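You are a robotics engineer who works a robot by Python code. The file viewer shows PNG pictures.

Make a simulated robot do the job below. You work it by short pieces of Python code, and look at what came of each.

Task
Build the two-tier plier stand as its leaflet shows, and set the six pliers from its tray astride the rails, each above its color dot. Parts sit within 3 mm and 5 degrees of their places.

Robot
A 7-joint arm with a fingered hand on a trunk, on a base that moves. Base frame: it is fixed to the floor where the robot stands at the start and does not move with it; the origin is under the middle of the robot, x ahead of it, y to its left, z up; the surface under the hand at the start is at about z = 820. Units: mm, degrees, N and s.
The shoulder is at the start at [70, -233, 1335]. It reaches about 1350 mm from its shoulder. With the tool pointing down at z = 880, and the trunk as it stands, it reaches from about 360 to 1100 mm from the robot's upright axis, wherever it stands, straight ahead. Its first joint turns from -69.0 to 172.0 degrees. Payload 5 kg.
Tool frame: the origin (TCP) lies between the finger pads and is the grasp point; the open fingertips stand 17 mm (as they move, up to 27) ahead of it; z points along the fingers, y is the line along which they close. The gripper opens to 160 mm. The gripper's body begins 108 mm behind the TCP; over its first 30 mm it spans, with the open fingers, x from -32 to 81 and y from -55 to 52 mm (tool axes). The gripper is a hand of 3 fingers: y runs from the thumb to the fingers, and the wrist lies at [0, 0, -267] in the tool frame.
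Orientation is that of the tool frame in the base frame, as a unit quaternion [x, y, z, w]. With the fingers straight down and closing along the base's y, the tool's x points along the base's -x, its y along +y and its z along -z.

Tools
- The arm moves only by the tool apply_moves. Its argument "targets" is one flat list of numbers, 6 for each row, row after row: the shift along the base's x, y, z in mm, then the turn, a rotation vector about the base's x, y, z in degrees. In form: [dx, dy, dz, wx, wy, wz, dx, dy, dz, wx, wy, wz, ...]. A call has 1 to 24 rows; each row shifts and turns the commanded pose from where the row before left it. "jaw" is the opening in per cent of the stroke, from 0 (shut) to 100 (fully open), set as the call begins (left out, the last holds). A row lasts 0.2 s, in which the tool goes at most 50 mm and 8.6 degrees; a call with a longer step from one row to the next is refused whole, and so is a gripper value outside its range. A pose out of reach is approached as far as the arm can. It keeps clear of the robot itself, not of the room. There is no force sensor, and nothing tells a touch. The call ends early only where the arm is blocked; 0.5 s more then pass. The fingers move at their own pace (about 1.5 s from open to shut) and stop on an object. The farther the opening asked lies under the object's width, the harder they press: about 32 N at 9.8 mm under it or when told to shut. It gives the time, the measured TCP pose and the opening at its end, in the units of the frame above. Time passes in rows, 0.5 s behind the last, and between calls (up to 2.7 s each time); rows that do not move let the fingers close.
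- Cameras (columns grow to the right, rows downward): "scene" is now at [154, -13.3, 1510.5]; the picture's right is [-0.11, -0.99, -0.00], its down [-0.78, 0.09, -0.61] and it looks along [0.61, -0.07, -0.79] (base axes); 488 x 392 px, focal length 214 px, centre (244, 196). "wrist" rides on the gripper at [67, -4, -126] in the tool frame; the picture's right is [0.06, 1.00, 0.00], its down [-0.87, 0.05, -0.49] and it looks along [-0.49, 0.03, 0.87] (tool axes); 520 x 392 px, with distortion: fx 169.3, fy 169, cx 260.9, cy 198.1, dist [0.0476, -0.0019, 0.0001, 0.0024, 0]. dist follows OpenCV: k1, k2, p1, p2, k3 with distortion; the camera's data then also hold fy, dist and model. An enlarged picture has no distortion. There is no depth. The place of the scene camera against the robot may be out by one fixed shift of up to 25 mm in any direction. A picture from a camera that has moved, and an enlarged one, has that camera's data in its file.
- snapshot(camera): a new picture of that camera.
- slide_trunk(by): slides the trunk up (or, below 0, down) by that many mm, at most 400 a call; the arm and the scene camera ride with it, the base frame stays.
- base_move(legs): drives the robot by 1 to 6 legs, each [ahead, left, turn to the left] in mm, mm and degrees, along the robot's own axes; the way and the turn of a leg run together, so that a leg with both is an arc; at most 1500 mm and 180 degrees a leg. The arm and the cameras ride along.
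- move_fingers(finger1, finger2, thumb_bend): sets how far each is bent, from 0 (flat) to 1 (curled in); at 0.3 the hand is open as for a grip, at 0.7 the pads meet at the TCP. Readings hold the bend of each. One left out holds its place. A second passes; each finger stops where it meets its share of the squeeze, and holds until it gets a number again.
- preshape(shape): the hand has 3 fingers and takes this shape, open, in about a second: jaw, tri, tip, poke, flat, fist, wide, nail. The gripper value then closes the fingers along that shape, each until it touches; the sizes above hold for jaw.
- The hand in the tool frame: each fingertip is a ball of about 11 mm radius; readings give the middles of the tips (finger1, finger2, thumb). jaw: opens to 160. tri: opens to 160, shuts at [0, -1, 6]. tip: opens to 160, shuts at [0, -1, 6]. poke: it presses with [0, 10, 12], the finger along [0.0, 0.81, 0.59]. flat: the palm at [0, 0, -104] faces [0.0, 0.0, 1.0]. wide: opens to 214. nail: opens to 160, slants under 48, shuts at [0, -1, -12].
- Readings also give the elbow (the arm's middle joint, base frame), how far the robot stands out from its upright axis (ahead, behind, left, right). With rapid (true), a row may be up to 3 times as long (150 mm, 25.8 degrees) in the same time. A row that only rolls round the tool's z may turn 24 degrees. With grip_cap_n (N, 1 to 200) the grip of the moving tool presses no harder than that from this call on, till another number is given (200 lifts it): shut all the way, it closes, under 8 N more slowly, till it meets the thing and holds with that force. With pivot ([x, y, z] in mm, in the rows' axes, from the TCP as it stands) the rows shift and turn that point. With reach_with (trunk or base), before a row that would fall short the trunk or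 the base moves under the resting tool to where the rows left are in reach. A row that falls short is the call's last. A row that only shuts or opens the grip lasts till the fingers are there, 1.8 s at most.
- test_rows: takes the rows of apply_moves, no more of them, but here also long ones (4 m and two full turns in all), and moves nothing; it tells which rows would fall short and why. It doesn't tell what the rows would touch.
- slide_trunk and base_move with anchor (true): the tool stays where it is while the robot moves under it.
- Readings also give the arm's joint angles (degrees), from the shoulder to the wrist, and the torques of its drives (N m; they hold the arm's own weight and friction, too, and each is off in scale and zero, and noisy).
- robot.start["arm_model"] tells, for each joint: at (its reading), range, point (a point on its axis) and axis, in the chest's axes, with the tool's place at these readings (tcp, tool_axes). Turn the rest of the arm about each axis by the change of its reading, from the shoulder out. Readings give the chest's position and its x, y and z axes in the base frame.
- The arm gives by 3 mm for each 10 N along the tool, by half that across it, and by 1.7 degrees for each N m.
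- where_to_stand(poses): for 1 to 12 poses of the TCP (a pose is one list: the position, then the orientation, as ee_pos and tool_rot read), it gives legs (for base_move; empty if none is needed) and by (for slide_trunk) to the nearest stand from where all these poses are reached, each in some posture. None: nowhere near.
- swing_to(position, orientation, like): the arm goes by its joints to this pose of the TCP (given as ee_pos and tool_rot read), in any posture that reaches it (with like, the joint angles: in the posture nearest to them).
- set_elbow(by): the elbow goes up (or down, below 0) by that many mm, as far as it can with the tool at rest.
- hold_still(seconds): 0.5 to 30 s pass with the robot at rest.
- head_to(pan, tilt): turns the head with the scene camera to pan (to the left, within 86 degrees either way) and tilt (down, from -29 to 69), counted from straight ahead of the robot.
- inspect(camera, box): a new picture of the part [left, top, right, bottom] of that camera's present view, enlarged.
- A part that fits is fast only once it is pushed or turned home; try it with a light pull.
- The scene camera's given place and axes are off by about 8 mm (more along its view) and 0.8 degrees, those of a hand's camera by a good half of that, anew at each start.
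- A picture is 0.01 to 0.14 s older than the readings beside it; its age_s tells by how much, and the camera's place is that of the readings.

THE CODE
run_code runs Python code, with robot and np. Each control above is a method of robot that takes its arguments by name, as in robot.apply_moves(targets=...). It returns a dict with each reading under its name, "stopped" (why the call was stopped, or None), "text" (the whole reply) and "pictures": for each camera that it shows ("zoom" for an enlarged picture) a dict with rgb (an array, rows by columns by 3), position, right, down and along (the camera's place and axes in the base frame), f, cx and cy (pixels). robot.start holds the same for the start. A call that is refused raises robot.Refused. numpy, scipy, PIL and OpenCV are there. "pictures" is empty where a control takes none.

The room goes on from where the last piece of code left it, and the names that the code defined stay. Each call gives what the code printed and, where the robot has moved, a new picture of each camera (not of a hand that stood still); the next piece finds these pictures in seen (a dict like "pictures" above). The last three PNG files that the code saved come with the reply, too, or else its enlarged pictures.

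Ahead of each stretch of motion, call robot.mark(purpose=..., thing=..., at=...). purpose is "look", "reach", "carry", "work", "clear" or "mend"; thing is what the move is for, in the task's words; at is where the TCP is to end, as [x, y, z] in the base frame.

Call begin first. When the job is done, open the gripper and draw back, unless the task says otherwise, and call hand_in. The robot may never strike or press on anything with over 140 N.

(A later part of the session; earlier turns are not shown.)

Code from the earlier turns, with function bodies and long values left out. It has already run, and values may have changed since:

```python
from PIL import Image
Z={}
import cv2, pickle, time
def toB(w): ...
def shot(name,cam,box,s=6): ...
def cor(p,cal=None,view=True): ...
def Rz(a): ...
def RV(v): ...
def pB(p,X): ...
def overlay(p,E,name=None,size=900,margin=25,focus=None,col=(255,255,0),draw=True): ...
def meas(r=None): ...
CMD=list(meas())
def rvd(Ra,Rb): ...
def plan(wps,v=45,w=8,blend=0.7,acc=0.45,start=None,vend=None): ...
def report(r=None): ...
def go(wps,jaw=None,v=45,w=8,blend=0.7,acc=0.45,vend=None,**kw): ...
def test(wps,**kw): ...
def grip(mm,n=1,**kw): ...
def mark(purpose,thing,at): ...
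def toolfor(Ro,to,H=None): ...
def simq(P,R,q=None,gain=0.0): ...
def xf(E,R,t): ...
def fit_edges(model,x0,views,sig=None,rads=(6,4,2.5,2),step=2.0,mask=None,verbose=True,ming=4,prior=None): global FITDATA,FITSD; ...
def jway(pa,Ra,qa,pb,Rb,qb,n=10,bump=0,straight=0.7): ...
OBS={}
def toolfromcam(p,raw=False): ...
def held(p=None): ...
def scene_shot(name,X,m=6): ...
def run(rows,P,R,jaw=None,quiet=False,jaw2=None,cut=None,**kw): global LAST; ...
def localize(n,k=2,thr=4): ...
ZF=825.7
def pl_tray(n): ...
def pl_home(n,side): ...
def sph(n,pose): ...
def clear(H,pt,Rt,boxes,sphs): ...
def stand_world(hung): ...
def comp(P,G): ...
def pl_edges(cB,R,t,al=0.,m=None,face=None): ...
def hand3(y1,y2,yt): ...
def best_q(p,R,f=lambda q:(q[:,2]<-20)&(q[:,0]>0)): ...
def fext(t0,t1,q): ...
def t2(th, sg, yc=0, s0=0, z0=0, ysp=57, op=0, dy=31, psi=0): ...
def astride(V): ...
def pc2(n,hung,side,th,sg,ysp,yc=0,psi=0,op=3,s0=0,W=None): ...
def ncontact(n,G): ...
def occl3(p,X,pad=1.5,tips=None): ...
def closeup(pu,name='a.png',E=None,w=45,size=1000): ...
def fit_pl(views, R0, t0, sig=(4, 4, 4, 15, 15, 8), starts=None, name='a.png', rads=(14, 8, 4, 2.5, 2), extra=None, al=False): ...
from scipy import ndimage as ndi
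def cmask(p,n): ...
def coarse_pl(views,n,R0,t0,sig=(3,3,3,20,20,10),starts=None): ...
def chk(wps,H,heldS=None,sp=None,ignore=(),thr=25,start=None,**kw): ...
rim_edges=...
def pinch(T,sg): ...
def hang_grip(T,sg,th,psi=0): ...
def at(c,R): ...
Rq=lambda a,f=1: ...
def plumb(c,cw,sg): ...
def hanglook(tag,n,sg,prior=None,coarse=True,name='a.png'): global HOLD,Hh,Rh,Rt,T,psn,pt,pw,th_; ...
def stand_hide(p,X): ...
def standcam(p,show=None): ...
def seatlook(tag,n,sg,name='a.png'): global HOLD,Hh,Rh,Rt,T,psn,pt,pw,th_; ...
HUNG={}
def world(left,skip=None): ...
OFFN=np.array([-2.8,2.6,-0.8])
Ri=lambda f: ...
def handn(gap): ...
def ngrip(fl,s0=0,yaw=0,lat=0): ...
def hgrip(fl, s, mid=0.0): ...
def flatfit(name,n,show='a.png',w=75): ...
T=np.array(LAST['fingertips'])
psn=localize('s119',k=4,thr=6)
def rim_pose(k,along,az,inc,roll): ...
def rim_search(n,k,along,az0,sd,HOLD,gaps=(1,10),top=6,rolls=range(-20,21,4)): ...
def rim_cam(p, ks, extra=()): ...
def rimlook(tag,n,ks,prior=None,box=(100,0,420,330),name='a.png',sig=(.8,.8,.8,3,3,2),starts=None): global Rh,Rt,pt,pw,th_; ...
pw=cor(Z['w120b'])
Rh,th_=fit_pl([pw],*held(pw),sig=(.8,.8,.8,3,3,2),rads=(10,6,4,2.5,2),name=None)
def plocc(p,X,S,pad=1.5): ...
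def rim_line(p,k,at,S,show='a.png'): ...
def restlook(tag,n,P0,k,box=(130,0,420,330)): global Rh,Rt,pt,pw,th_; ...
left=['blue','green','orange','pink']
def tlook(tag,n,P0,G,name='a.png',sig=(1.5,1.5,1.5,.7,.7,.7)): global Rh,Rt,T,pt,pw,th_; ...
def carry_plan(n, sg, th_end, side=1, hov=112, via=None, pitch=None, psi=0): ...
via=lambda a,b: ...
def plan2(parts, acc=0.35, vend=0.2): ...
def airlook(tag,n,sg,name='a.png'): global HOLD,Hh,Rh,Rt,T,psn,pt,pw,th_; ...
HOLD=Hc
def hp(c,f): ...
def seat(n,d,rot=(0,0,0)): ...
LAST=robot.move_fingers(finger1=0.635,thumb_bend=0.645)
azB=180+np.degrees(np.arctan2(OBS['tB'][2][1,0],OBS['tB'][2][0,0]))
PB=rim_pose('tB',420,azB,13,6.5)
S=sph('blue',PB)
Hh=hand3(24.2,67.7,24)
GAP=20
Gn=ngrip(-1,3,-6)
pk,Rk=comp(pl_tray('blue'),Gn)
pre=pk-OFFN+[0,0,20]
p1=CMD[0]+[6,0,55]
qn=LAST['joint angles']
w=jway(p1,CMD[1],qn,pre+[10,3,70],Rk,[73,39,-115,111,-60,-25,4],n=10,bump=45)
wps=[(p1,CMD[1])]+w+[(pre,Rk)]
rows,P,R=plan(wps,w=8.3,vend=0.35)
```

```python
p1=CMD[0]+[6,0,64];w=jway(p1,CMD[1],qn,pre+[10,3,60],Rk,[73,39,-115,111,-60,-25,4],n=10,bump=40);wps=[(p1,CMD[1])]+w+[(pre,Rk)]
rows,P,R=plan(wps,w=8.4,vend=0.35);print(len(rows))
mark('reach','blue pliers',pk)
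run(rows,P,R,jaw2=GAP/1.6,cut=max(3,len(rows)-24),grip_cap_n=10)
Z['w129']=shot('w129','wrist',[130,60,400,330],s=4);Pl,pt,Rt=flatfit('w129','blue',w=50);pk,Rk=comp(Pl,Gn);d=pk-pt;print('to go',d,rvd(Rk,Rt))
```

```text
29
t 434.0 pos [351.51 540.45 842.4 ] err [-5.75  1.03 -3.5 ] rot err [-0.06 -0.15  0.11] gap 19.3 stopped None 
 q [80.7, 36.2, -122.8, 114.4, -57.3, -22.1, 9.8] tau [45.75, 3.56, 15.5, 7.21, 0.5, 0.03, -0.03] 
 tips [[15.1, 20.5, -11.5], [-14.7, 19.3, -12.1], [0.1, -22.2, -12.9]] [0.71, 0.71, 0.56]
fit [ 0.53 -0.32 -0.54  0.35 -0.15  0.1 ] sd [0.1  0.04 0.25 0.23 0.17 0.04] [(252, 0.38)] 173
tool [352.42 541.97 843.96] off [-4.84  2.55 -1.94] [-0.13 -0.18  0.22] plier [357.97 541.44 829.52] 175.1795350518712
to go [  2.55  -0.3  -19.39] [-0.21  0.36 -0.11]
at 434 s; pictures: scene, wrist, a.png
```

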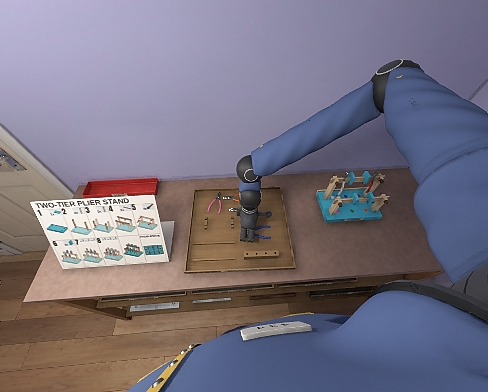

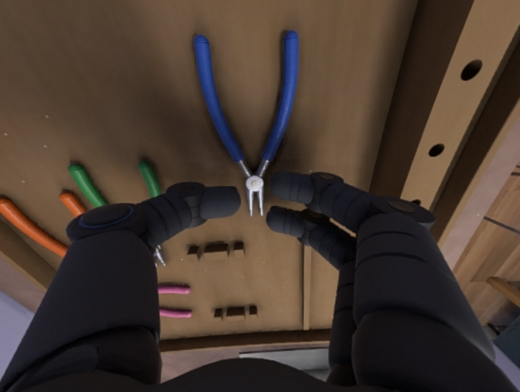

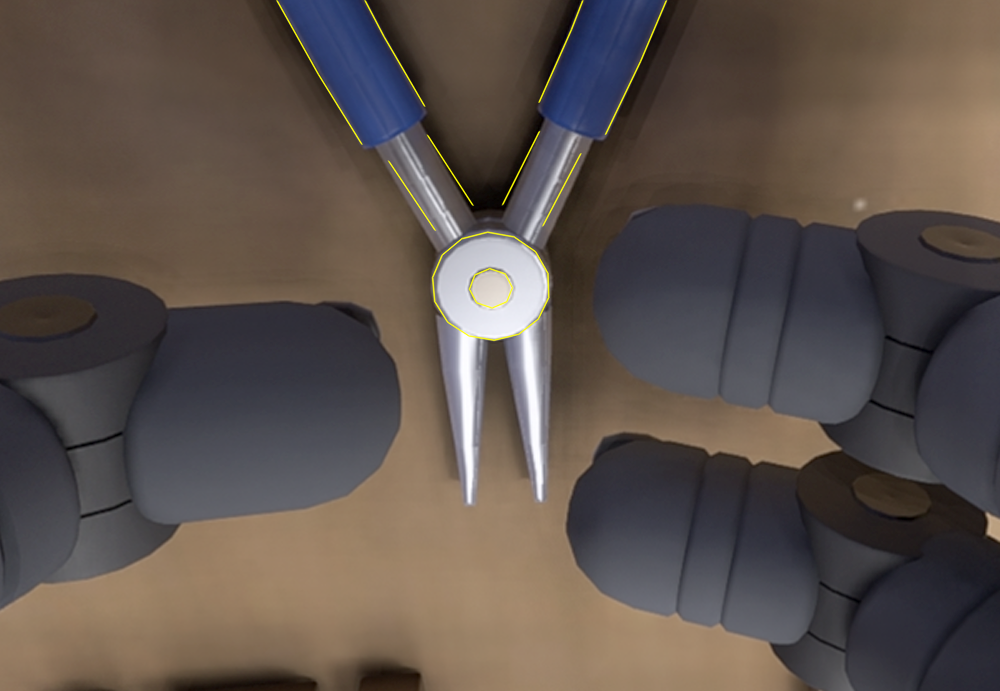

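```python
tg=CMD[0]+d+[-0.5,0,-2.0];t0=LAST['joint torques']
go([(tg+[0,0,12],CMD[1]),(tg,CMD[1])],v=8,vend=0.3);F=fext(t0,LAST['joint torques'],LAST['joint angles']);print('dF',F)
Z['w130']=shot('w130','wrist',[130,20,400,300],s=4);Pl,pt,Rt=flatfit('w130','blue',w=50);rel=pt[2]-Pl[1][2];print('tcp under plane',rel)
def liftlook(tag,n,Pl,up,box=(130,0,400,330)):
    global pw,psn,pt,Rt,Rh,th_,HOLD
    Z['w'+tag]=shot('w'+tag,'wrist',list(box),s=4);pw=cor(Z['w'+tag]);pt,Rt=toolfromcam(pw);c=Pl[1]
    scene_shot('s'+tag,np.array([c+[-110,-110,0],c+[130,-110,0],c+[-110,110,30],c+[130,110,30]]),m=5);psn=localize('s'+tag,k=4,thr=6)
    R1,t1=coarse_pl([pw,psn],n,Pl[0],Pl[1]+[0,0,up],sig=(2,2,2,15,8,8),starts=[[0,0,0,r,q,0] for r in(-10,0,10) for q in(-4,2)])
    Rh,th_=fit_pl([pw,psn],R1,t1,sig=(1.5,1.5,1.5,5,4,4),starts=[np.array([0,0,0,r,q,0]) for q in(-1.5,1.5) for r in(-3,3)],rads=(10,6,4,2.5,2),name='a.png',al=True)
    HOLD=(Rt.T@Rh,Rt.T@(th_-pt));S=sph(n,(Rh,th_));print('in hand',HOLD[1],'turned',Pl[0].T@rvd(Rh,Pl[0]),'lowest',(S[:,2]-S[:,3]).min()-ZF)
if -7<rel<-4.6 and F[2]<14:
    grip(0,grip_cap_n=10);mark('carry','blue pliers',PB[1]);go([(CMD[0]+[0,0,31],CMD[1])],v=8);liftlook('131','blue',Pl,27.5)
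```

```text
t 435.4 pos [353.58 540.93 824.8 ] err [-5.73  1.81  0.29] rot err [-0.11 -0.05  0.69] gap 20.0 stopped None 
 q [79.4, 35.9, -123.8, 112.7, -55.2, -22.7, 7.6] tau [40.42, 2.43, 10.46, 4.79, 0.04, -0.43, -0.12] 
 tips [[15.1, 20.5, -11.5], [-14.7, 19.3, -12.1], [0.1, -22.1, -13.7]] [0.71, 0.71, 0.56]
dF [-1.16 -1.05 12.87]
fit [-0.38 -1.04 -0.46  0.16 -0.13 -0.07] sd [0.03 0.03 0.11 0.15 0.1  0.02] [(287, 0.35)] 201
tool [353.67 540.8  824.34] off [-5.63  1.69 -0.17] [-0.13 -0.03  0.54] plier [357.06 540.72 829.6 ] 175.01161653385296
tcp under plane -5.261708926550455
t 436.1 pos [353.53 540.48 824.8 ] err [-5.77  1.37  0.29] rot err [-0.26  0.01  0.69] gap 14.7 stopped None 
 q [79.4, 35.9, -123.8, 112.8, -55.2, -22.7, 7.6] tau [42.13, 4.12, 12.55, 4.64, 0.19, -0.58, 0.0] 
 tips [[14.4, 17.7, -11.9], [-14.8, 16.4, -12.3], [-0.4, -19.4, -13.8]] [0.72, 0.72, 0.57]
t 438.2 pos [354.85 541.08 853.7 ] err [-4.46  1.96 -1.81] rot err [-0.11 -0.05  0.69] gap 8.9 stopped None 
 q [81.4, 36.8, -122.8, 115.4, -57.6, -21.9, 9.5] tau [43.92, 1.37, 12.65, 7.9, 0.24, -0.3, -0.04] 
 tips [[14.5, 15.6, -12.2], [-15.2, 14.0, -12.0], [-1.0, -17.7, -13.7]] [0.73, 0.73, 0.59]
localize s131 7 specks [ 0.73  1.92 -1.24] [ 0.01 -0.11  0.01] med px 0.12
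coarse [ 2.23  0.38 -3.03 13.36 -8.97  3.9 ] 39.4
fit [  1.34  -0.91   2.58 -15.44   2.18  -1.73  -2.89] sd [0.1  0.04 0.26 0.33 0.25 0.06 0.02] [(267, 0.56), (226, 0.39)] 297
in hand [ 5.73 -0.83 -2.73] turned [-1.98 -7.03  1.19] lowest 14.545709008236713
at 438 s; pictures: scene, wrist, a.png
```

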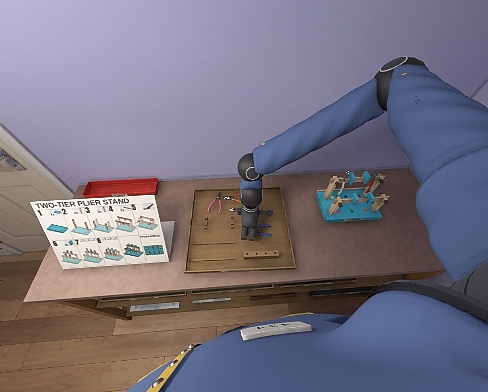

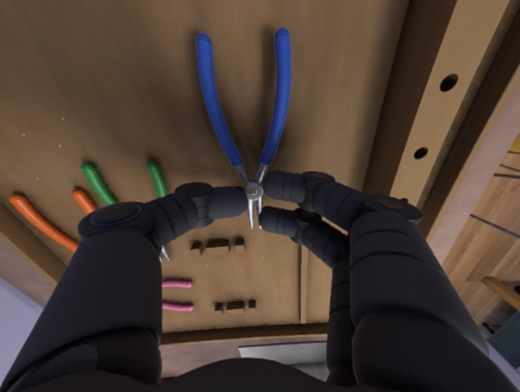

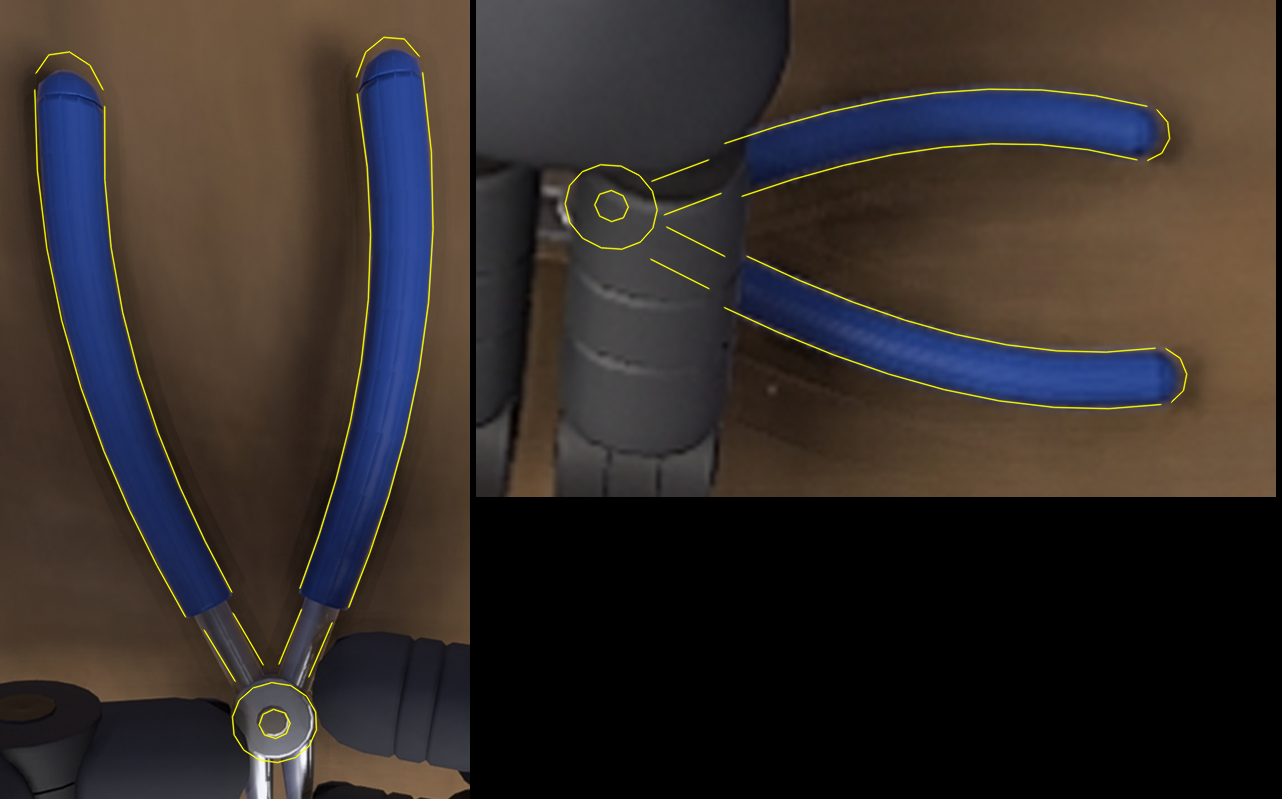

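```python
left=['green','orange','pink'];Ps=rim_pose('tB',420,azB,12.3,6.5);ps_,Rs_=toolfor(*Ps);offc=pt-CMD[0];Roff=Rt@CMD[1].T;Rc_=Roff.T@Rs_;hs=sph('blue',HOLD);OFFC=np.array([-3.5,1.5,-1.8])
print(best_q(ps_,Rs_),rvd(Rc_,CMD[1]),list(clear(handn(9),ps_,Rs_,OBS,world(left)).items())[:3],list(clear(handn(24),ps_,Rs_,OBS,world(left)).items())[:3])
wps=[(CMD[0]+[8,25,24],CMD[1]),(ps_-OFFC+[-2,-14,38],RV(rvd(Rc_,CMD[1])*.9)@CMD[1]),(ps_-OFFC+[0,0,24],Rc_),(ps_-OFFC+[0,0,7],Rc_)]
m=chk(wps,handn(9),hs,world(left),v=32,w=5);t=test(wps,v=32,w=5)
def hoverlook(tag,n,k,Ps,box=(130,0,400,330)):
    global pw,pt,Rt,Rh,th_
    Z['w'+tag]=shot('w'+tag,'wrist',list(box),s=4);pw=cor(Z['w'+tag]);pt,Rt=toolfromcam(pw)
    Rh,th_=fit_pl([pw],*held(pw),sig=(.8,.8,.8,3,3,2),starts=[np.array([0,0,0,r,q,0]) for r,q in((0,0),(2,0),(-2,0),(0,-1.5))],rads=(10,6,4,2.5,2),name=None,al=True)
    dr=rim_line(pw,k,th_,sph(n,(Rh,th_)));d=Ps[1]+dr-th_;print('off',pt-CMD[0],'to go',d,rvd(Ps[0],Rh));return d,dr
if m>5 and 'every row' in t['text']:
    mark('carry','blue pliers',ps_);go(wps,v=32,w=5,vend=0.3);d,dr=hoverlook('132','blue','tB',Ps)
```

```text
(21, [75, 39, -108, 79, -62, 4, -30]) [-8.03  5.54  4.47] [('tB', (8.4, 3)), ('trayfloor', (21.4, 3)), ('bench', (23.4, 3))] [('tB', (13.9, 3)), ('bench', (22.2, 3)), ('trayfloor', (22.7, 1))]
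11 rows; nearest (mm,row,part): {'tB': (5.8, 11, 99), 'bench': (7.0, 11, 99), 'trayfloor': (7.1, 11, 99), 'tR': (22.0, 10.75, 99)}
11 rows: every row is in reach
fingertips at the last pose, as now bent (base frame): [[876.0, 48.0, 864.0], [864.0, 76.0, 866.0], [898.0, 76.0, 861.0]]
t 440.9 pos [409.61 781.37 851.7 ] err [-2.85 -0.43 -1.32] rot err [0.12 0.06 0.44] gap 8.7 stopped None 
 q [84.4, 37.7, -121.9, 82.8, -53.8, 9.1, -22.7] tau [51.41, 1.25, 14.91, -0.26, 0.43, 0.12, 0.09] 
 tips [[14.5, 15.6, -12.2], [-15.2, 14.0, -12.0], [-1.0, -17.7, -13.7]] [0.73, 0.73, 0.59]
fit [ 0.84  0.15 -0.02  0.1  -2.63  0.73 -2.13] sd [0.18 0.05 0.36 0.29 0.36 0.04 0.03] [(252, 0.51)] 114
rim (np.float64(80.6300533769319), array([ 2.97, -0.27]), 140)
off [-2.51  0.98 -1.57] to go [-1.81  3.37 -7.2 ] [-0.28 -2.78 -0.28]
at 441 s; pictures: scene, wrist, a.png
```

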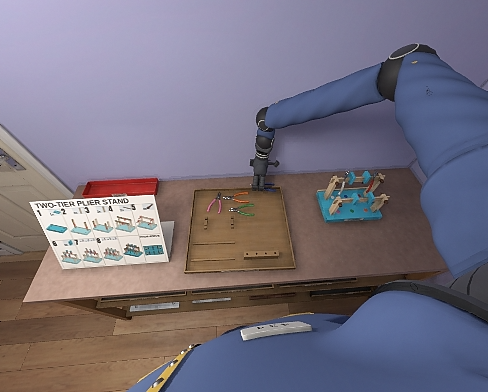

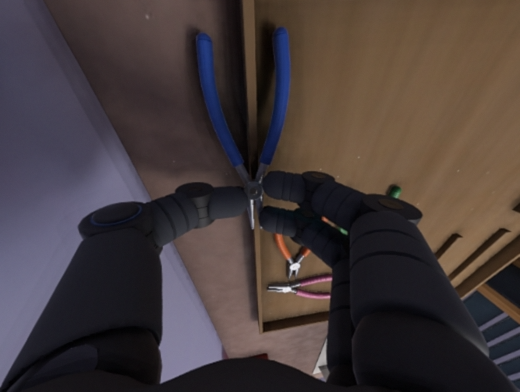

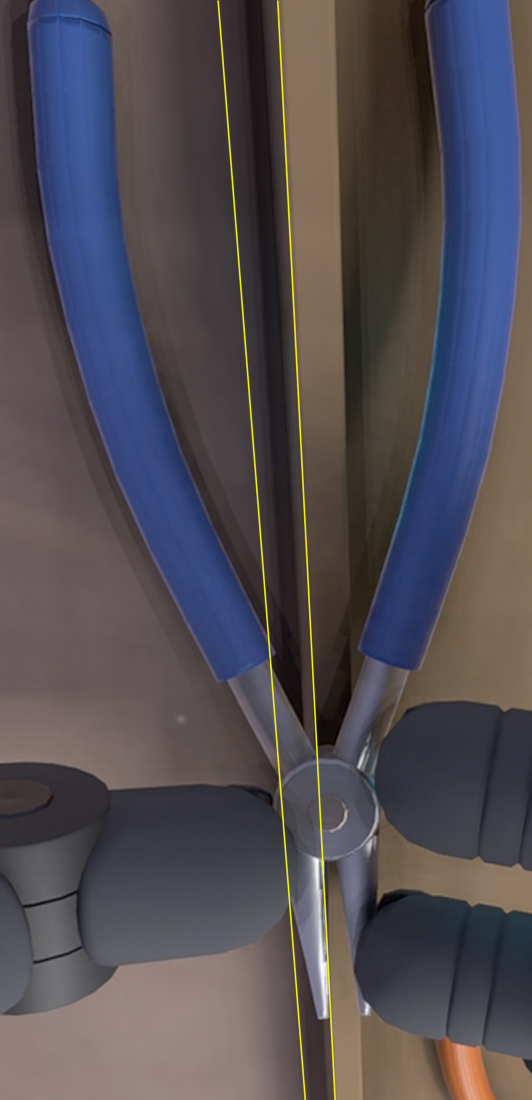

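```python
def rim_line(p,k,at,S,show='a.png'):
    c,h,Rb=OBS[k];ax=int(np.argmax(h));nrm=Rb[:,1-ax];c0=c+Rb[:,ax]*(at[ax]-c[ax]);E=rim_edges(k);E=E[np.abs(E[:,0,ax]-at[ax])<130]
    M=lambda x,vi:xf(E,Rz(x[1]),c0-Rz(x[1])@c0+nrm*x[0]);g=p['rgb'].astype(float)@[.6,.4,-.3]
    X0=c0+np.outer(np.arange(-120,120,2.),Rb[:,ax]);X0[:,2]=841.3;offs=np.arange(-11,11.1,.25);prof=[]
    for o in offs:
        X=X0+nrm*o;uv=pB(p,X);ok=~(occl3(p,X,3)|plocc(p,X,S))&(uv>2).all(1)&(uv[:,0]<g.shape[1]-3)&(uv[:,1]<g.shape[0]-3);v=ndi.map_coordinates(g,uv[ok,::-1].T,order=1);prof.append(np.mean(v[v>3]))
    prof=np.array(prof);I=lambda a:np.interp(a,offs,prof);cs=np.arange(-6,6.1,.25);sc=I(cs-2)+I(cs+2)-I(cs-4)-I(cs+4);s=cs[sc.argmax()]
    x=fit_edges(M,[s,0],[p],sig=[1,0.5],rads=(4,3,2),ming=1.5,step=1.5,mask=lambda vi,X,uv,I:~(occl3(p,X,3)|plocc(p,X,S)),verbose=False);print('rim',s,x,len(FITDATA[1][0]))
    if show: im=overlay(p,M(x,0),None,900,focus=np.r_[S[:,:3],[c0+Rb[:,ax]*50+[0,0,10],c0-Rb[:,ax]*50+[0,0,10]]],margin=20);Image.fromarray(np.clip(255*(im/255.)**0.7,0,255).astype(np.uint8)).save(show)
    return nrm*x[0]
dr=rim_line(pw,'tB',th_,sph('blue',(Rh,th_)));d=Ps[1]+dr-th_;print(d)
```

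```text
rim -2.5 [-2.82 -0.29] 202
[-1.87 -2.42 -7.2 ]
at 441 s; pictures: a.png
```

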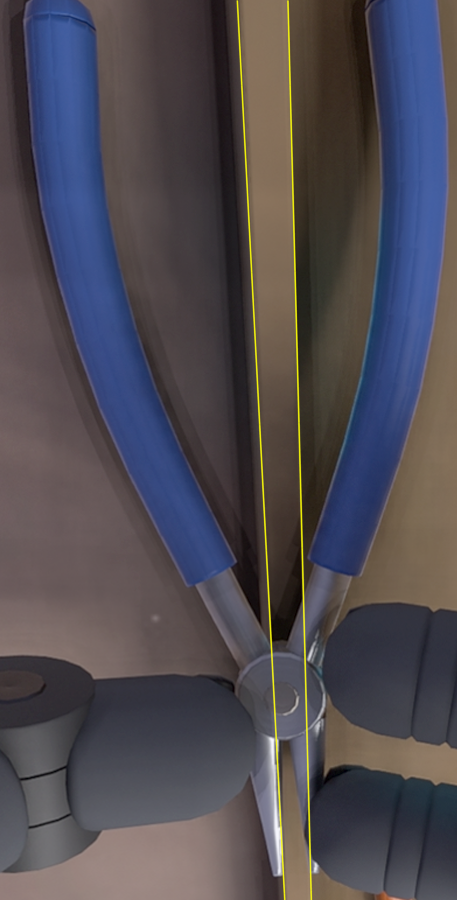

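```python
seat('blue',np.array([0,-2.4,-7.3]),(0,-2,0))
mark('clear','blue pliers',CMD[0]+[0,0,30]);grip(24)
restlook('133','blue',(Ps[0],Ps[1]+dr+[2,0,0.5]),'tB')
c,h,Rb=OBS['tB'];OBS['tB']=(c+[0,-1.6,0],h,Rb)
```

```text
t 442.1 pos [408.71 779.57 845.4 ] err [-3.76  0.16 -0.17] rot err [0.08 0.   0.49] gap 9.1 stopped None 
 q [84.1, 36.3, -122.3, 82.2, -55.0, 8.3, -21.9] tau [49.08, 2.58, 13.91, 0.87, -0.42, 0.16, 0.16] 
 tips [[14.5, 15.6, -12.2], [-15.3, 14.1, -10.6], [-0.2, -15.2, -14.9]] [0.73, 0.72, 0.59]
dF [-1.62  1.78  0.56]
t 443.3 pos [410.18 778.89 843.  ] err [-2.3  -0.51 -2.57] rot err [0.03 0.11 0.48] gap 23.1 stopped None 
 q [84.1, 36.4, -122.3, 82.2, -54.9, 8.2, -21.8] tau [50.99, 2.88, 16.09, -0.17, 0.09, 0.08, -0.02] 
 tips [[14.9, 22.7, -12.2], [-15.1, 22.3, -10.2], [-0.4, -23.7, -13.1]] [0.7, 0.7, 0.54]
coarse [-2.21  0.29 -0.    0.54 -1.15  0.19] 0.8
fit [ 0.81  0.03  1.99  0.54 -0.75  0.27] sd [0.14 0.04 0.28 0.28 0.24 0.04] [(290, 0.49)] 163
pivot [415.52 781.4  848.85] az 179.5748578681236 inc 14.242021808021216 roll 7.2929455625586455 tips [819.17 825.86] off [-3.46  0.7  -1.63]
at 443 s; pictures: scene, wrist, a.png
```

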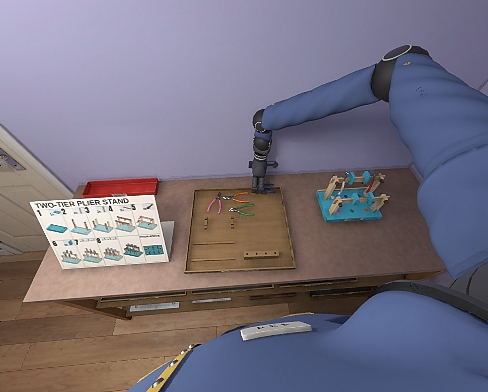

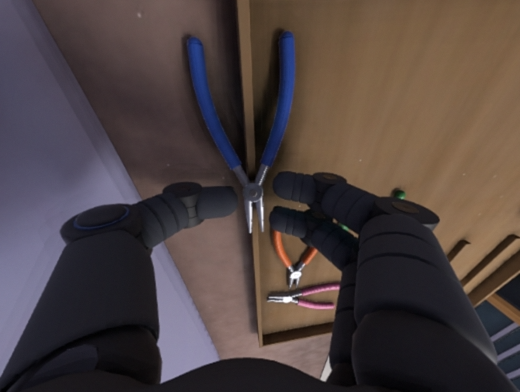

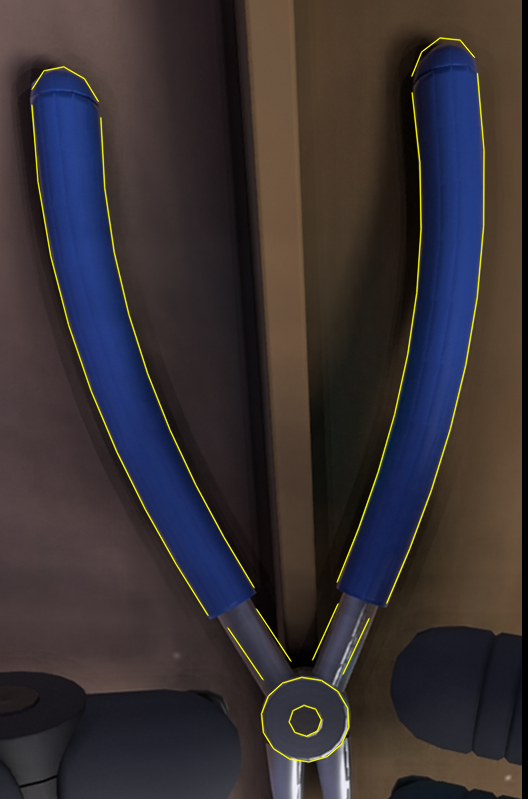

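```python
W=stand_world(['white','red'])
for ys in(60,69): print(ys,[(th,)+pc2('blue',None,1,th,1,ys,W=W,s0=3,op=8) for th in(45,50,55,65,80)])
W=stand_world(['white','red','blue','green'])
for n in('pink','orange'):
    for ys in(60,69): print(n,ys,[(th,)+pc2(n,None,1,th,1,ys,W=W,s0=3,op=8) for th in(50,55,60,65,80)])
PS=(Rh,th_+[0,0,-0.8]);OFFC=np.array([-3,1.,-1.7])
G,H=t2(36,1,op=8,z0=0.3,s0=1.5,ysp=66,dy=29.5);pk,Rk=comp(PS,G);print(pk,best_q(pk,Rk))
sp=world(left);sp['blue']=sph('blue',PS);pre=pk-OFFC+[0,0,25]
wps=[(CMD[0]+[0,0,36],CMD[1]),(pre+[0,0,6],RV(rvd(Rk,CMD[1])*0.8)@CMD[1]),(pre,Rk)]
m1=chk(wps[1:],hand3(66,66,66),None,sp,start=wps[0]);m2=chk(wps[:1],handn(23),None,sp);t=test(wps+[(pk-OFFC,Rk)])
rows,P,R=plan(wps,vend=0.4);print(P[:3],simq(P,R,gain=0.05)[-1])
```

```text
60 [(45, 'sdiv1-1', (8.3, 1)), (50, 'sdiv1-1', (10.1, 1)), (55, 'sdiv11', (11.6, 2)), (65, 'sdiv11', (11.9, 2)), (80, 'sdiv11', (12.8, 2))]
69 [(45, 'sdiv1-1', (2.1, 1)), (50, 'sdiv1-1', (3.2, 1)), (55, 'sdiv1-1', (4.0, 1)), (65, 'sdiv1-1', (8.7, 1)), (80, 'sdiv11', (12.8, 2))]
pink 60 [(50, 'sdiv-11', (1.0, 13)), (55, 'sdiv-11', (4.4, 13)), (60, 'white', (7.8, 13)), (65, 'white', (7.4, 13)), (80, 'white', (9.7, 13))]
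pink 69 [(50, 'sdiv-11', (1.0, 13)), (55, 'sdiv-11', (4.4, 13)), (60, 'white', (7.8, 13)), (65, 'white', (7.4, 13)), (80, 'white', (9.7, 13))]
orange 60 [(50, 'spin1', (4.0, 1)), (55, 'spin1', (4.1, 1)), (60, 'spin1', (4.3, 1)), (65, 'spin1', (5.1, 1)), (80, 'red', (8.8, 13))]
orange 69 [(50, 'spin1', (12.0, 1)), (55, 'red', (11.6, 13)), (60, 'red', (9.4, 13)), (65, 'red', (7.8, 13)), (80, 'red', (8.8, 13))]
[418.38 785.72 855.73] (10, [84, 22, -127, 72, -74, 4, -53])
7 rows; nearest (mm,row,part): {'wall': (19.4, 3.5, 33), 'bench': (21.6, 7, 43)}
3 rows; nearest (mm,row,part): {'blue': (4.6, 0.25, 2), 'tB': (13.6, 0.25, 3), 'trayfloor': (24.6, 0.25, 3), 'bench': (24.8, 0.25, 3)}
9 rows: every row is in reach
fingertips at the last pose, as now bent (base frame): [[889.0, 43.0, 877.0], [863.0, 55.0, 868.0], [898.0, 87.0, 860.0]]
[[412.49 779.42 864.83]
 [413.54 780.04 882.35]
 [415.57 781.25 883.95]] [  86.81   22.65 -127.74   75.57  -74.58    5.14  -50.96    1.   1472.94]
at 443 s; pictures: scene, wrist
```

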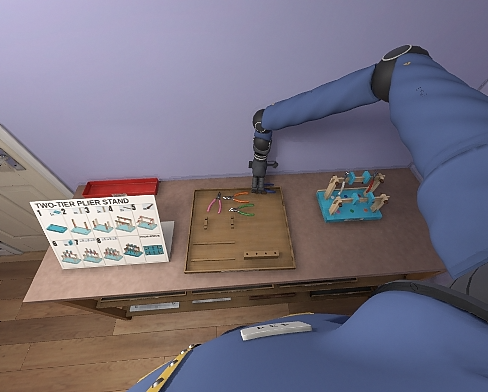

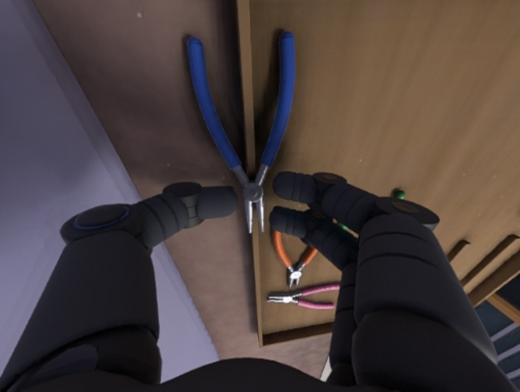

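```python
def rolled(G,a,c): R=RV([a,0,0]);return R@G[0],np.array(c)+R@(G[1]-np.array(c))
G=rolled(G,-4,[1.5,0,0.3]);pk,Rk=comp(PS,G);pre=pk-OFFC+[0,0,25];print((pk-Rk[:,2]*267),(meas()[0]-meas()[1][:,2]*267),OBS['wall'][:2])
wps=[(CMD[0]+[0,0,36],CMD[1]),(pre+[0,0,6],RV(rvd(Rk,CMD[1])*0.8)@CMD[1]),(pre,Rk)]
m1=chk(wps[1:],hand3(60,60,60),None,sp,start=wps[0],thr=50);t=test(wps+[(pk-OFFC,Rk)]);rows,P,R=plan(wps,vend=0.4)
if m1>15 and 'every row' in t['text']:
    mark('reach','blue pliers',pk);run(rows,P,R,jaw2=99/1.6,cut=2,grip_cap_n=14)
    LAST=robot.move_fingers(finger2=0.645,thumb_bend=0.645);report()
    def tlook(tag,n,P0,G,name='a.png',sig=(1.5,1.5,1.5,.7,.7,.7)):
        global pw,pt,Rt,Rh,th_,T
        Z['w'+tag]=shot('w'+tag,'wrist',[150,30,400,300],s=5);pw=cor(Z['w'+tag]);pt,Rt=toolfromcam(pw)
        Rh,th_=fit_pl([pw],*P0,sig=sig,starts=[np.array([a,b,c,0,0,0]) for a,b,c in((0,0,0),(1.5,0,0),(-1.5,0,0),(0,1.5,0),(0,-1.5,0),(0,0,1.5),(0,0,-1.5))],rads=(10,6,4,2.5,2),name=None)
        T=np.array(LAST['fingertips']);pk,Rk=comp((Rh,th_),G);print('off',pt-CMD[0],'pivot',th_,'to go',pk-pt,rvd(Rk,Rt),'\ntips',((T@Rt.T+pt-th_)@Rh).round(1).tolist())
        im=overlay(pw,pl_edges(toB(pw['position']),Rh,th_),None,900,focus=np.r_[sph(n,(Rh,th_))[:,:3],np.array([[0,-35,5],[0,35,5],[-25,0,5]])@Rt.T+pt],margin=25);Image.fromarray(np.clip(255*(im/255.)**0.75,0,255).astype(np.uint8)).save(name)
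        return pk-pt
    d=tlook('134','blue',PS,G)
```

```text
[ 319.46  802.4  1103.37] [ 425.35  817.07 1106.82] (array([ 400.,  950., 1200.]), array([1500.,   50., 1200.]))
7 rows; nearest (mm,row,part): {'wall': (26.2, 2.25, 33), 'bench': (27.1, 7, 43), 'blue': (39.2, 7, 3), 'trayfloor': (42.6, 0.25, 41), 'orange': (44.0, 0.25, 42), 'tB': (45.2, 7, 3)}
9 rows: every row is in reach
fingertips at the last pose, as now bent (base frame): [[887.0, 41.0, 876.0], [862.0, 54.0, 867.0], [898.0, 86.0, 862.0]]
t 445.8 pos [417.65 783.3  879.2 ] err [-3.8  -0.86 -3.5 ] rot err [-0.45 -0.16  0.6 ] gap 97.8 stopped None 
 q [89.6, 22.1, -131.5, 80.2, -70.9, 3.7, -44.9] tau [57.4, -2.24, 13.14, -2.55, -1.48, -0.28, -0.04] 
 tips [[15.3, 60.1, 5.9], [-15.2, 60.4, 5.9], [0.2, -60.6, 4.5]] [0.45, 0.45, 0.46]
t 447.0 pos [417.37 783.24 879.4 ] err [-4.07 -0.93 -3.3 ] rot err [-0.43 -0.16  0.49] gap 72.2 stopped None 
 q [89.6, 22.1, -131.5, 80.2, -71.0, 3.7, -44.9] tau [57.03, 2.26, 13.94, -2.17, -1.28, -0.19, -0.15] 
 tips [[15.3, 60.1, 5.9], [-15.2, 32.9, 6.5], [-0.2, -26.0, 5.8]] [0.45, 0.58, 0.63]
fit [-0.08  0.41  2.02 -1.25  0.18 -0.4 ] sd [0.05 0.09 0.27 0.2  0.17 0.04] [(297, 0.47)] 173
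off [-4.02  0.37 -2.07] pivot [415.44 781.81 850.07] to go [  0.95   0.85 -22.53] [ 1.53 -0.16 -1.13] 
tips [[-31.3, 47.6, 48.1], [0.4, 36.6, 24.7], [11.9, -22.8, 19.2]]
at 447 s; pictures: scene, wrist, a.png
```

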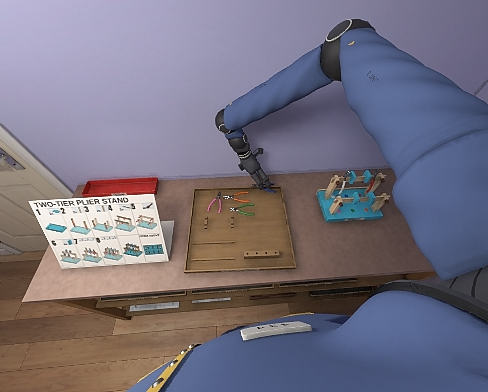

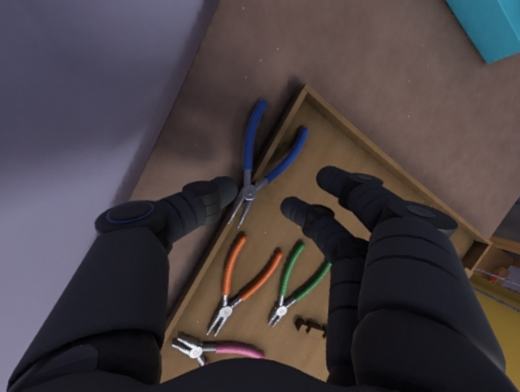

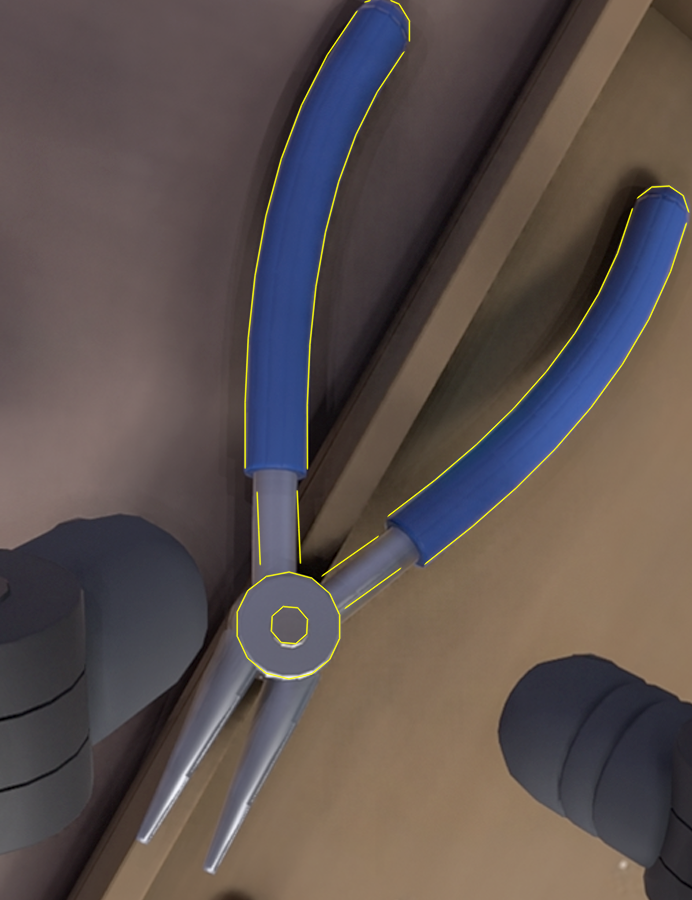

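```python
tg=CMD[0]+d+[-0.2,0,-2.6];Rg=RV([0,0,-1])@CMD[1]
go([(tg+[0,0,9],Rg),(tg,Rg)],v=11,vend=0.3)
P0=(Rh,np.array([th_[0],th_[1],847.4]));d=tlook('135','blue',P0,G,sig=(1.5,1.5,.3,.7,.7,.7))
scene_shot('s135',np.array([[370,750,826],[520,750,826],[370,830,826],[520,830,826],[400,780,900]]),m=8);Image.fromarray(cv2.resize(Z['s135']['rgb'],None,fx=3,fy=3,interpolation=cv2.INTER_CUBIC)).save('b.png')
```

```text
t 448.5 pos [417.33 785.62 855.8 ] err [-4.86  0.6  -1.77] rot err [ 0.05 -0.05  0.73] gap 70.5 stopped None 
 q [87.5, 21.5, -131.7, 78.0, -69.9, 3.1, -44.7] tau [56.01, 1.25, 13.26, -2.07, -1.25, -0.26, 0.1] 
 tips [[15.3, 60.1, 5.9], [-15.6, 22.0, 6.5], [0.0, -24.3, 4.8]] [0.45, 0.64, 0.64]
fit [ 0.43  1.26  1.14 -0.39 -0.04 -0.04] sd [0.04 0.07 0.19 0.17 0.13 0.04] [(284, 0.41)] 173
off [-3.4   1.3  -3.78] pivot [415.87 783.07 848.54] to go [0.01 0.27 2.8 ] [ 1.48 -0.04 -0.5 ] 
tips [[-37.8, 44.8, 23.8], [-2.0, 23.7, -2.3], [4.5, -24.7, -3.5]]
at 448 s; pictures: scene, wrist, a.png, b.png
```

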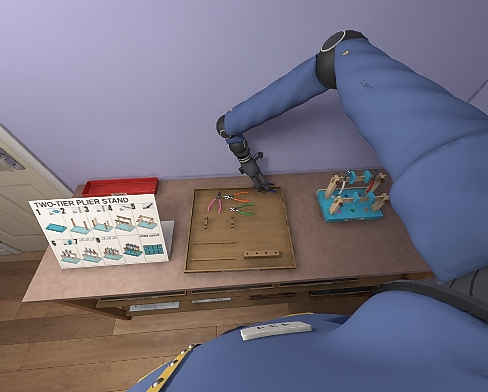

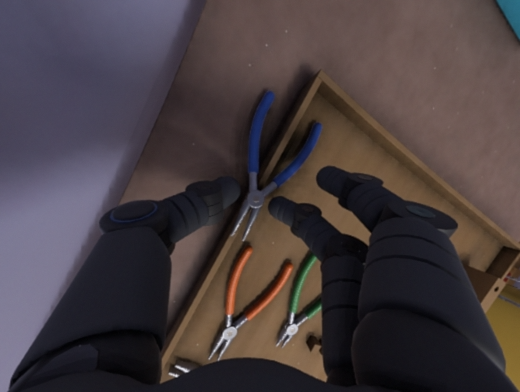

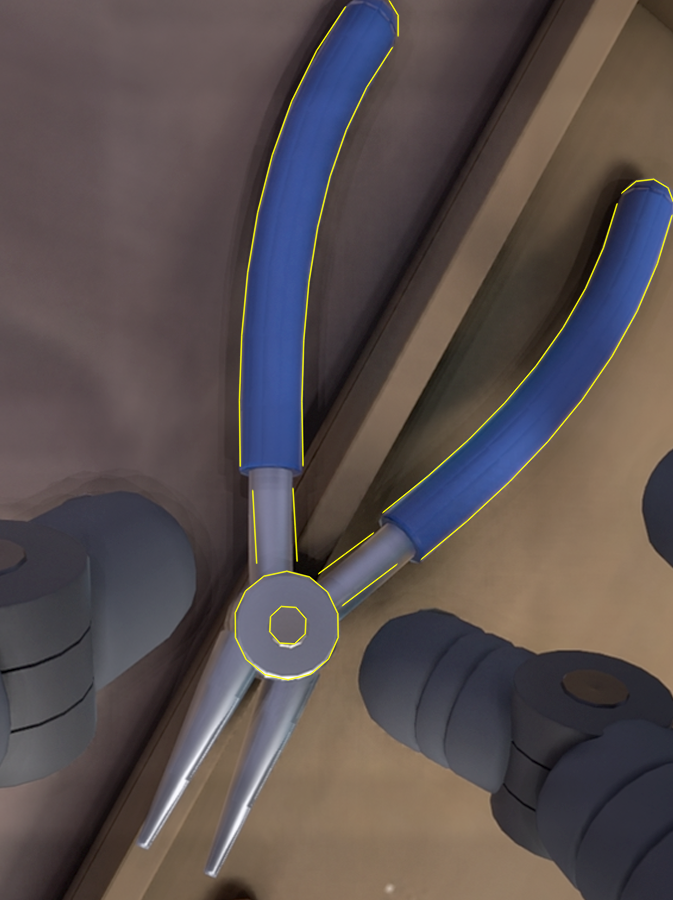

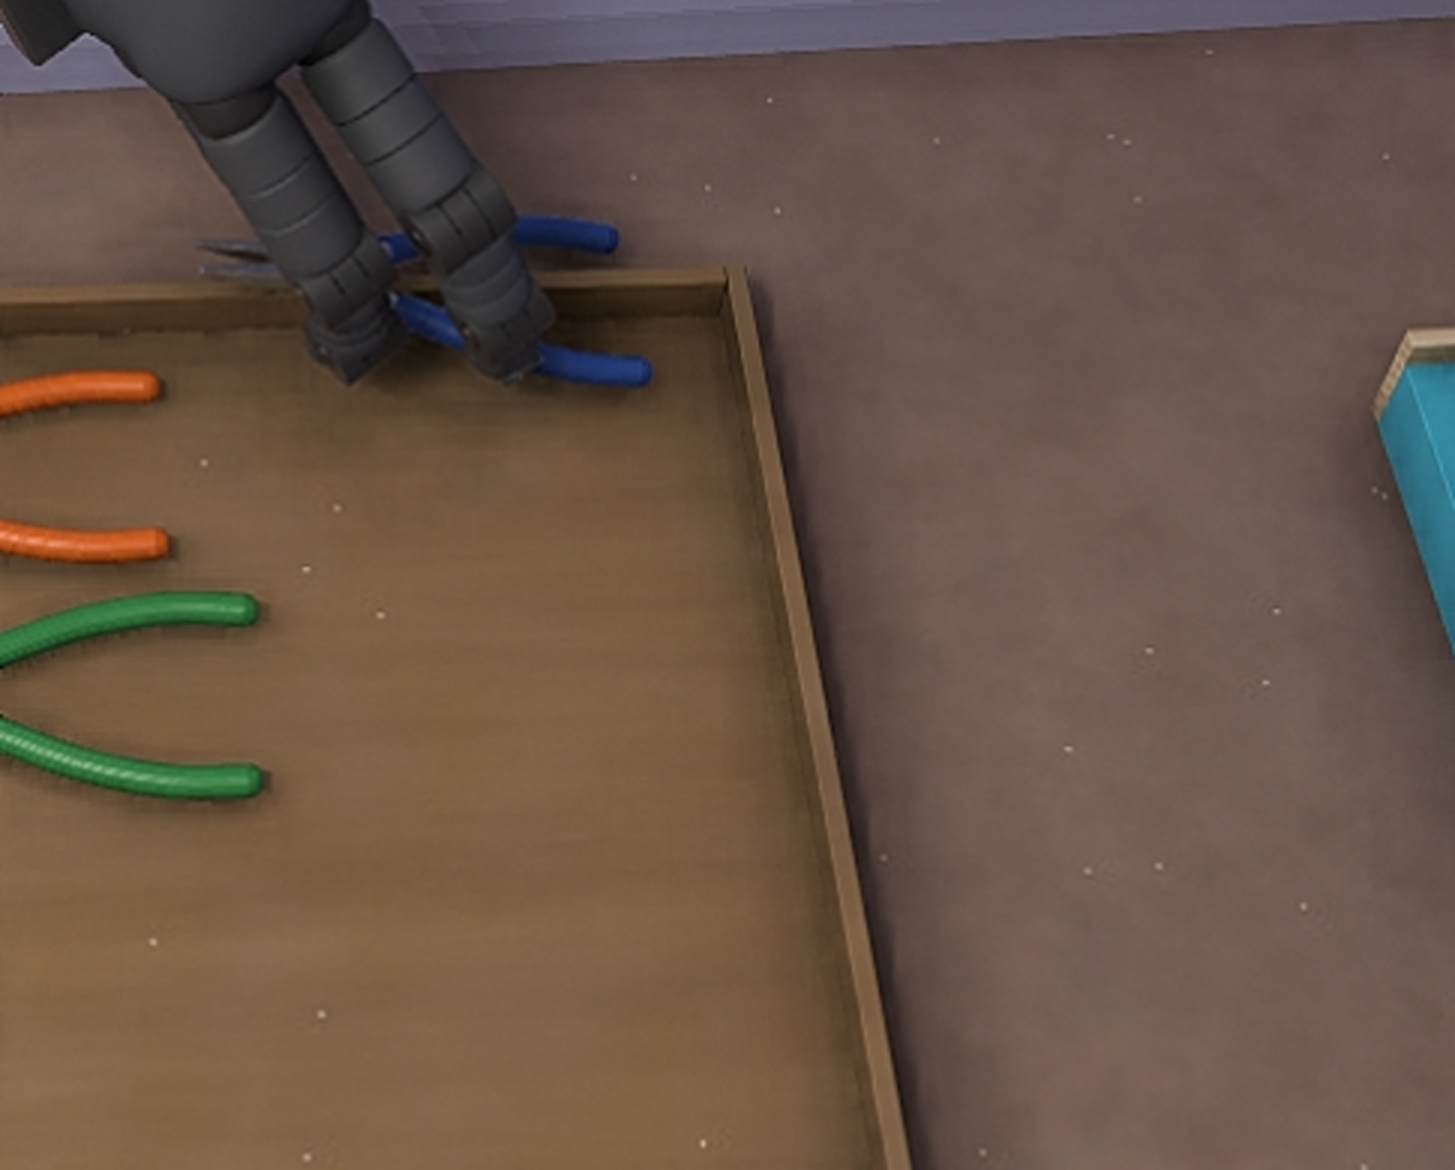

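```python
go([(CMD[0]+[0,0.2,1.6],CMD[1])],v=4)
LAST=robot.move_fingers(finger2=0.72,thumb_bend=0.69);report()
d=tlook('136','blue',(Rh,th_),G,sig=(1.5,1.5,1,4,3,3))
via=lambda a,b:[(a+[60,-30,70],.4),(np.array([700,665,b[2]+8]),.8),(np.array([b[0]-50,634,b[2]+10]),1),(b+[-2,-40,8],1)]
W1,W2,pp,Rp,Gh=carry_plan('blue',1,62,via=via,pitch=32,hov=104)
Hh=hand3(T[0,1],T[1,1],-T[2,1]);chk(W1,Hh,None,world(left),v=24,w=6,thr=40);t=test(W1,v=24,w=6);print(W1[-1][1][:,2],W1[-1][0])
```

```text
t 449.1 pos [417.5  786.46 856.1 ] err [-4.69  1.24 -3.07] rot err [ 0.05 -0.05  0.73] gap 70.5 stopped None 
 q [87.7, 21.5, -131.6, 77.9, -70.0, 3.1, -44.8] tau [56.13, -0.64, 13.01, -2.5, -1.15, -0.07, -0.09] 
 tips [[15.3, 60.1, 5.9], [-15.6, 22.0, 6.5], [0.0, -24.3, 4.8]] [0.45, 0.64, 0.64]
t 450.2 pos [417.55 786.55 855.8 ] err [-4.64  1.33 -3.37] rot err [ 0.05 -0.05  0.73] gap 59.4 stopped None 
 q [87.6, 21.5, -131.6, 77.9, -70.0, 3.2, -44.8] tau [55.77, 1.87, 13.16, -1.86, -1.22, -0.3, 0.05] 
 tips [[15.3, 60.1, 5.9], [-15.0, 16.1, 7.0], [0.1, -13.5, 4.6]] [0.45, 0.67, 0.69]
fit [-0.69 -2.24 -0.16 -5.76  1.71 -1.43] sd [0.05 0.1  0.27 0.11 0.17 0.06] [(279, 0.51)] 153
off [-5.34  1.63 -3.38] pivot [415.17 780.82 848.38] to go [ 1.13 -3.4   1.03] [ 6.72 -2.08 -3.08] 
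tips [[-37.9, 38.5, 28.7], [0.8, 15.7, -0.2], [2.8, -17.5, -0.4]]
turn after arc [-0.34 17.77 -0.5 ] lean at end [-0.47 -0.08 -0.88]
9 rows; nearest (mm,row,part): {'tB': (5.1, 0.25, 3), 'trayfloor': (12.9, 0.25, 42), 'bench': (16.2, 0.25, 43)}
9 rows: every row is in reach
fingertips at the last pose, as now bent (base frame): [[914.0, -72.0, 962.0], [910.0, -19.0, 967.0], [937.0, -1.0, 967.0]]
[-0.18 -0.07 -0.98] [508.85 782.05 973.83]
at 450 s; pictures: scene, wrist, a.png
```

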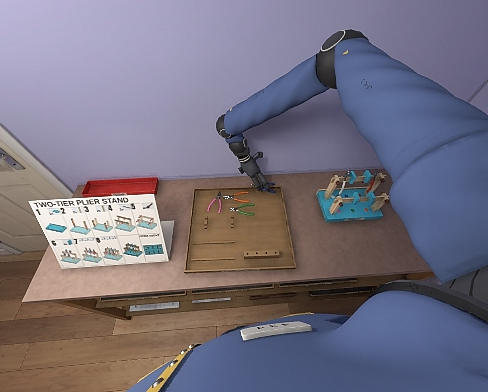

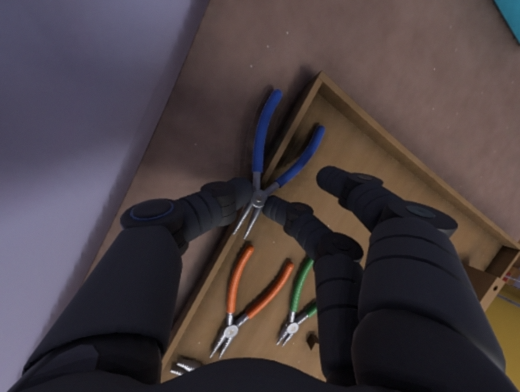

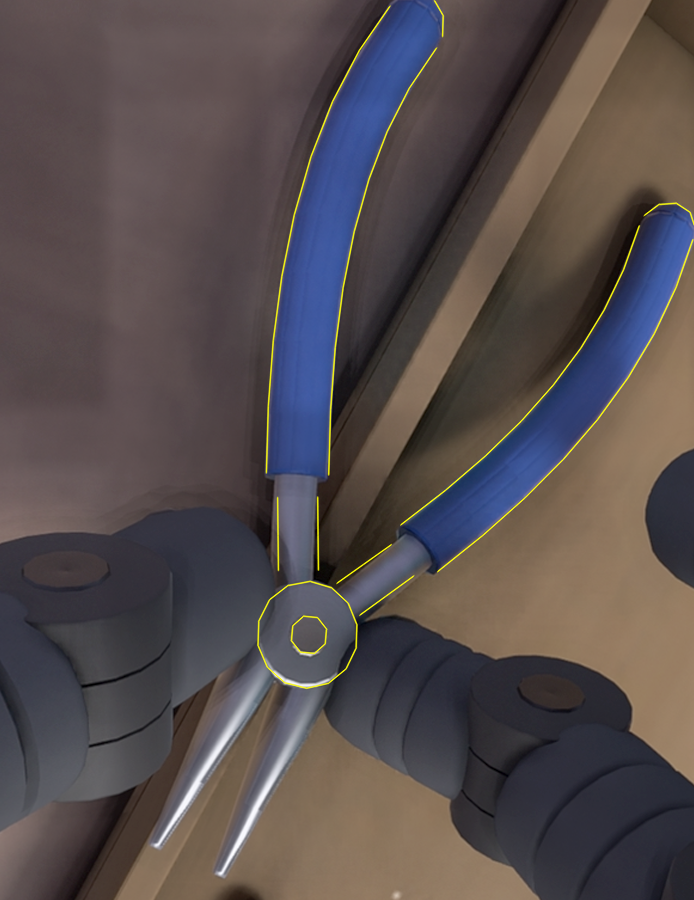

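```python
mark('carry','blue pliers',pp)
go(W1,v=24,w=6,vend=0.35)
def airlook(tag,n,sg,name='a.png'):
    global pw,psn,pt,Rt,T,HOLD,Hh,Rh,th_
    Z['w'+tag]=shot('w'+tag,'wrist',[150,70,380,310],s=5);pw=cor(Z['w'+tag]);pt,Rt=toolfromcam(pw)
    T=np.array(LAST['fingertips']);m_,ct=pinch(T,sg);c1=pt+Rt@m_;Hh=hand3(T[0,1],T[1,1],-T[2,1])
    scene_shot('s'+tag,np.array([c1+[-70,0,40],c1+[70,0,40],c1+[-90,-90,-140],c1+[110,90,-140]]),m=14);psn=localize('s'+tag,k=4,thr=6)
    R0,t0=plumb(c1-[0,0,2],Rt@ct,sg)
    R1,t1=coarse_pl([pw,psn],n,R0,t0,sig=(2,2,2,8,25,15),starts=[[0,0,0,0,q,y] for q in(0,10,20,30,40) for y in(-6,6)])
    Rh,th_=fit_pl([pw,psn],R1,t1,sig=(1.5,1.5,1.5,4,4,4),starts=[np.array([0,0,0,r,q,0]) for q in(-1.5,1.5) for r in(-2,2)],rads=(8,4,2.5,2),name=name)
    HOLD=(Rt.T@Rh,Rt.T@(th_-pt));print('pivot',th_,'off plumb (pitch, in-plane)',np.degrees(np.arcsin(Rh[2,2])),np.degrees(np.arcsin(Rh[2,1])),'\npinch',((T@Rt.T+pt-th_)@Rh)[[1 if sg>0 else 0,2]].round(1).tolist())
airlook('137','blue',1)
pp,Rp=toolfor(*pl_home('blue',1));print(pp,Rp[:,2],best_q(pp,Rp),best_q(pp+[0,0,105],Rp),list(clear(Hh,pp,Rp,*stand_world(['white','red'])).items())[:3],rvd(Rp,Rt))
```

```text
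t 452.4 pos [503.67 782.26 971.3 ] err [-5.18  0.21 -2.53] rot err [ 0.29 -0.02  0.24] gap 57.8 stopped None 
 q [94.1, 53.2, -120.5, 95.6, -56.4, 8.6, -61.3] tau [46.05, -1.35, 18.67, 0.3, 0.55, 0.27, -0.13] 
 tips [[15.3, 60.1, 5.9], [-14.0, 17.2, 6.6], [-0.7, -10.5, 2.7]] [0.45, 0.66, 0.69]
localize s137 11 specks [ 1.1   2.65 -1.09] [ 0.01 -0.07  0.02] med px 0.10
coarse [ 1.33 -0.93 -0.4  -6.5  32.57  0.48] 14.6
fit [-0.7   0.47  0.2  -0.76  0.79 -0.4 ] sd [0.08 0.06 0.11 0.08 0.09 0.06] [(267, 0.53), (157, 0.42)] 254
pivot [498.8  776.28 965.42] off plumb (pitch, in-plane) 32.62479230274696 -5.84464595692084 
pinch [[1.7, 14.7, 2.5], [2.7, -16.0, -1.3]]
[ 846.52  703.96 1005.  ] [-0.67 -0.2  -0.72] (15, [83, 76, -114, 68, -68, 53, -121]) (7, [105, 79, -127, 73, -77, 53, -121]) [('sdiv11', (0.5, 2)), ('srail1', (5.3, 3)), ('sdiv-11', (11.1, 43))] [-4.47 33.    7.44]
at 452 s; pictures: scene, wrist, a.png
```

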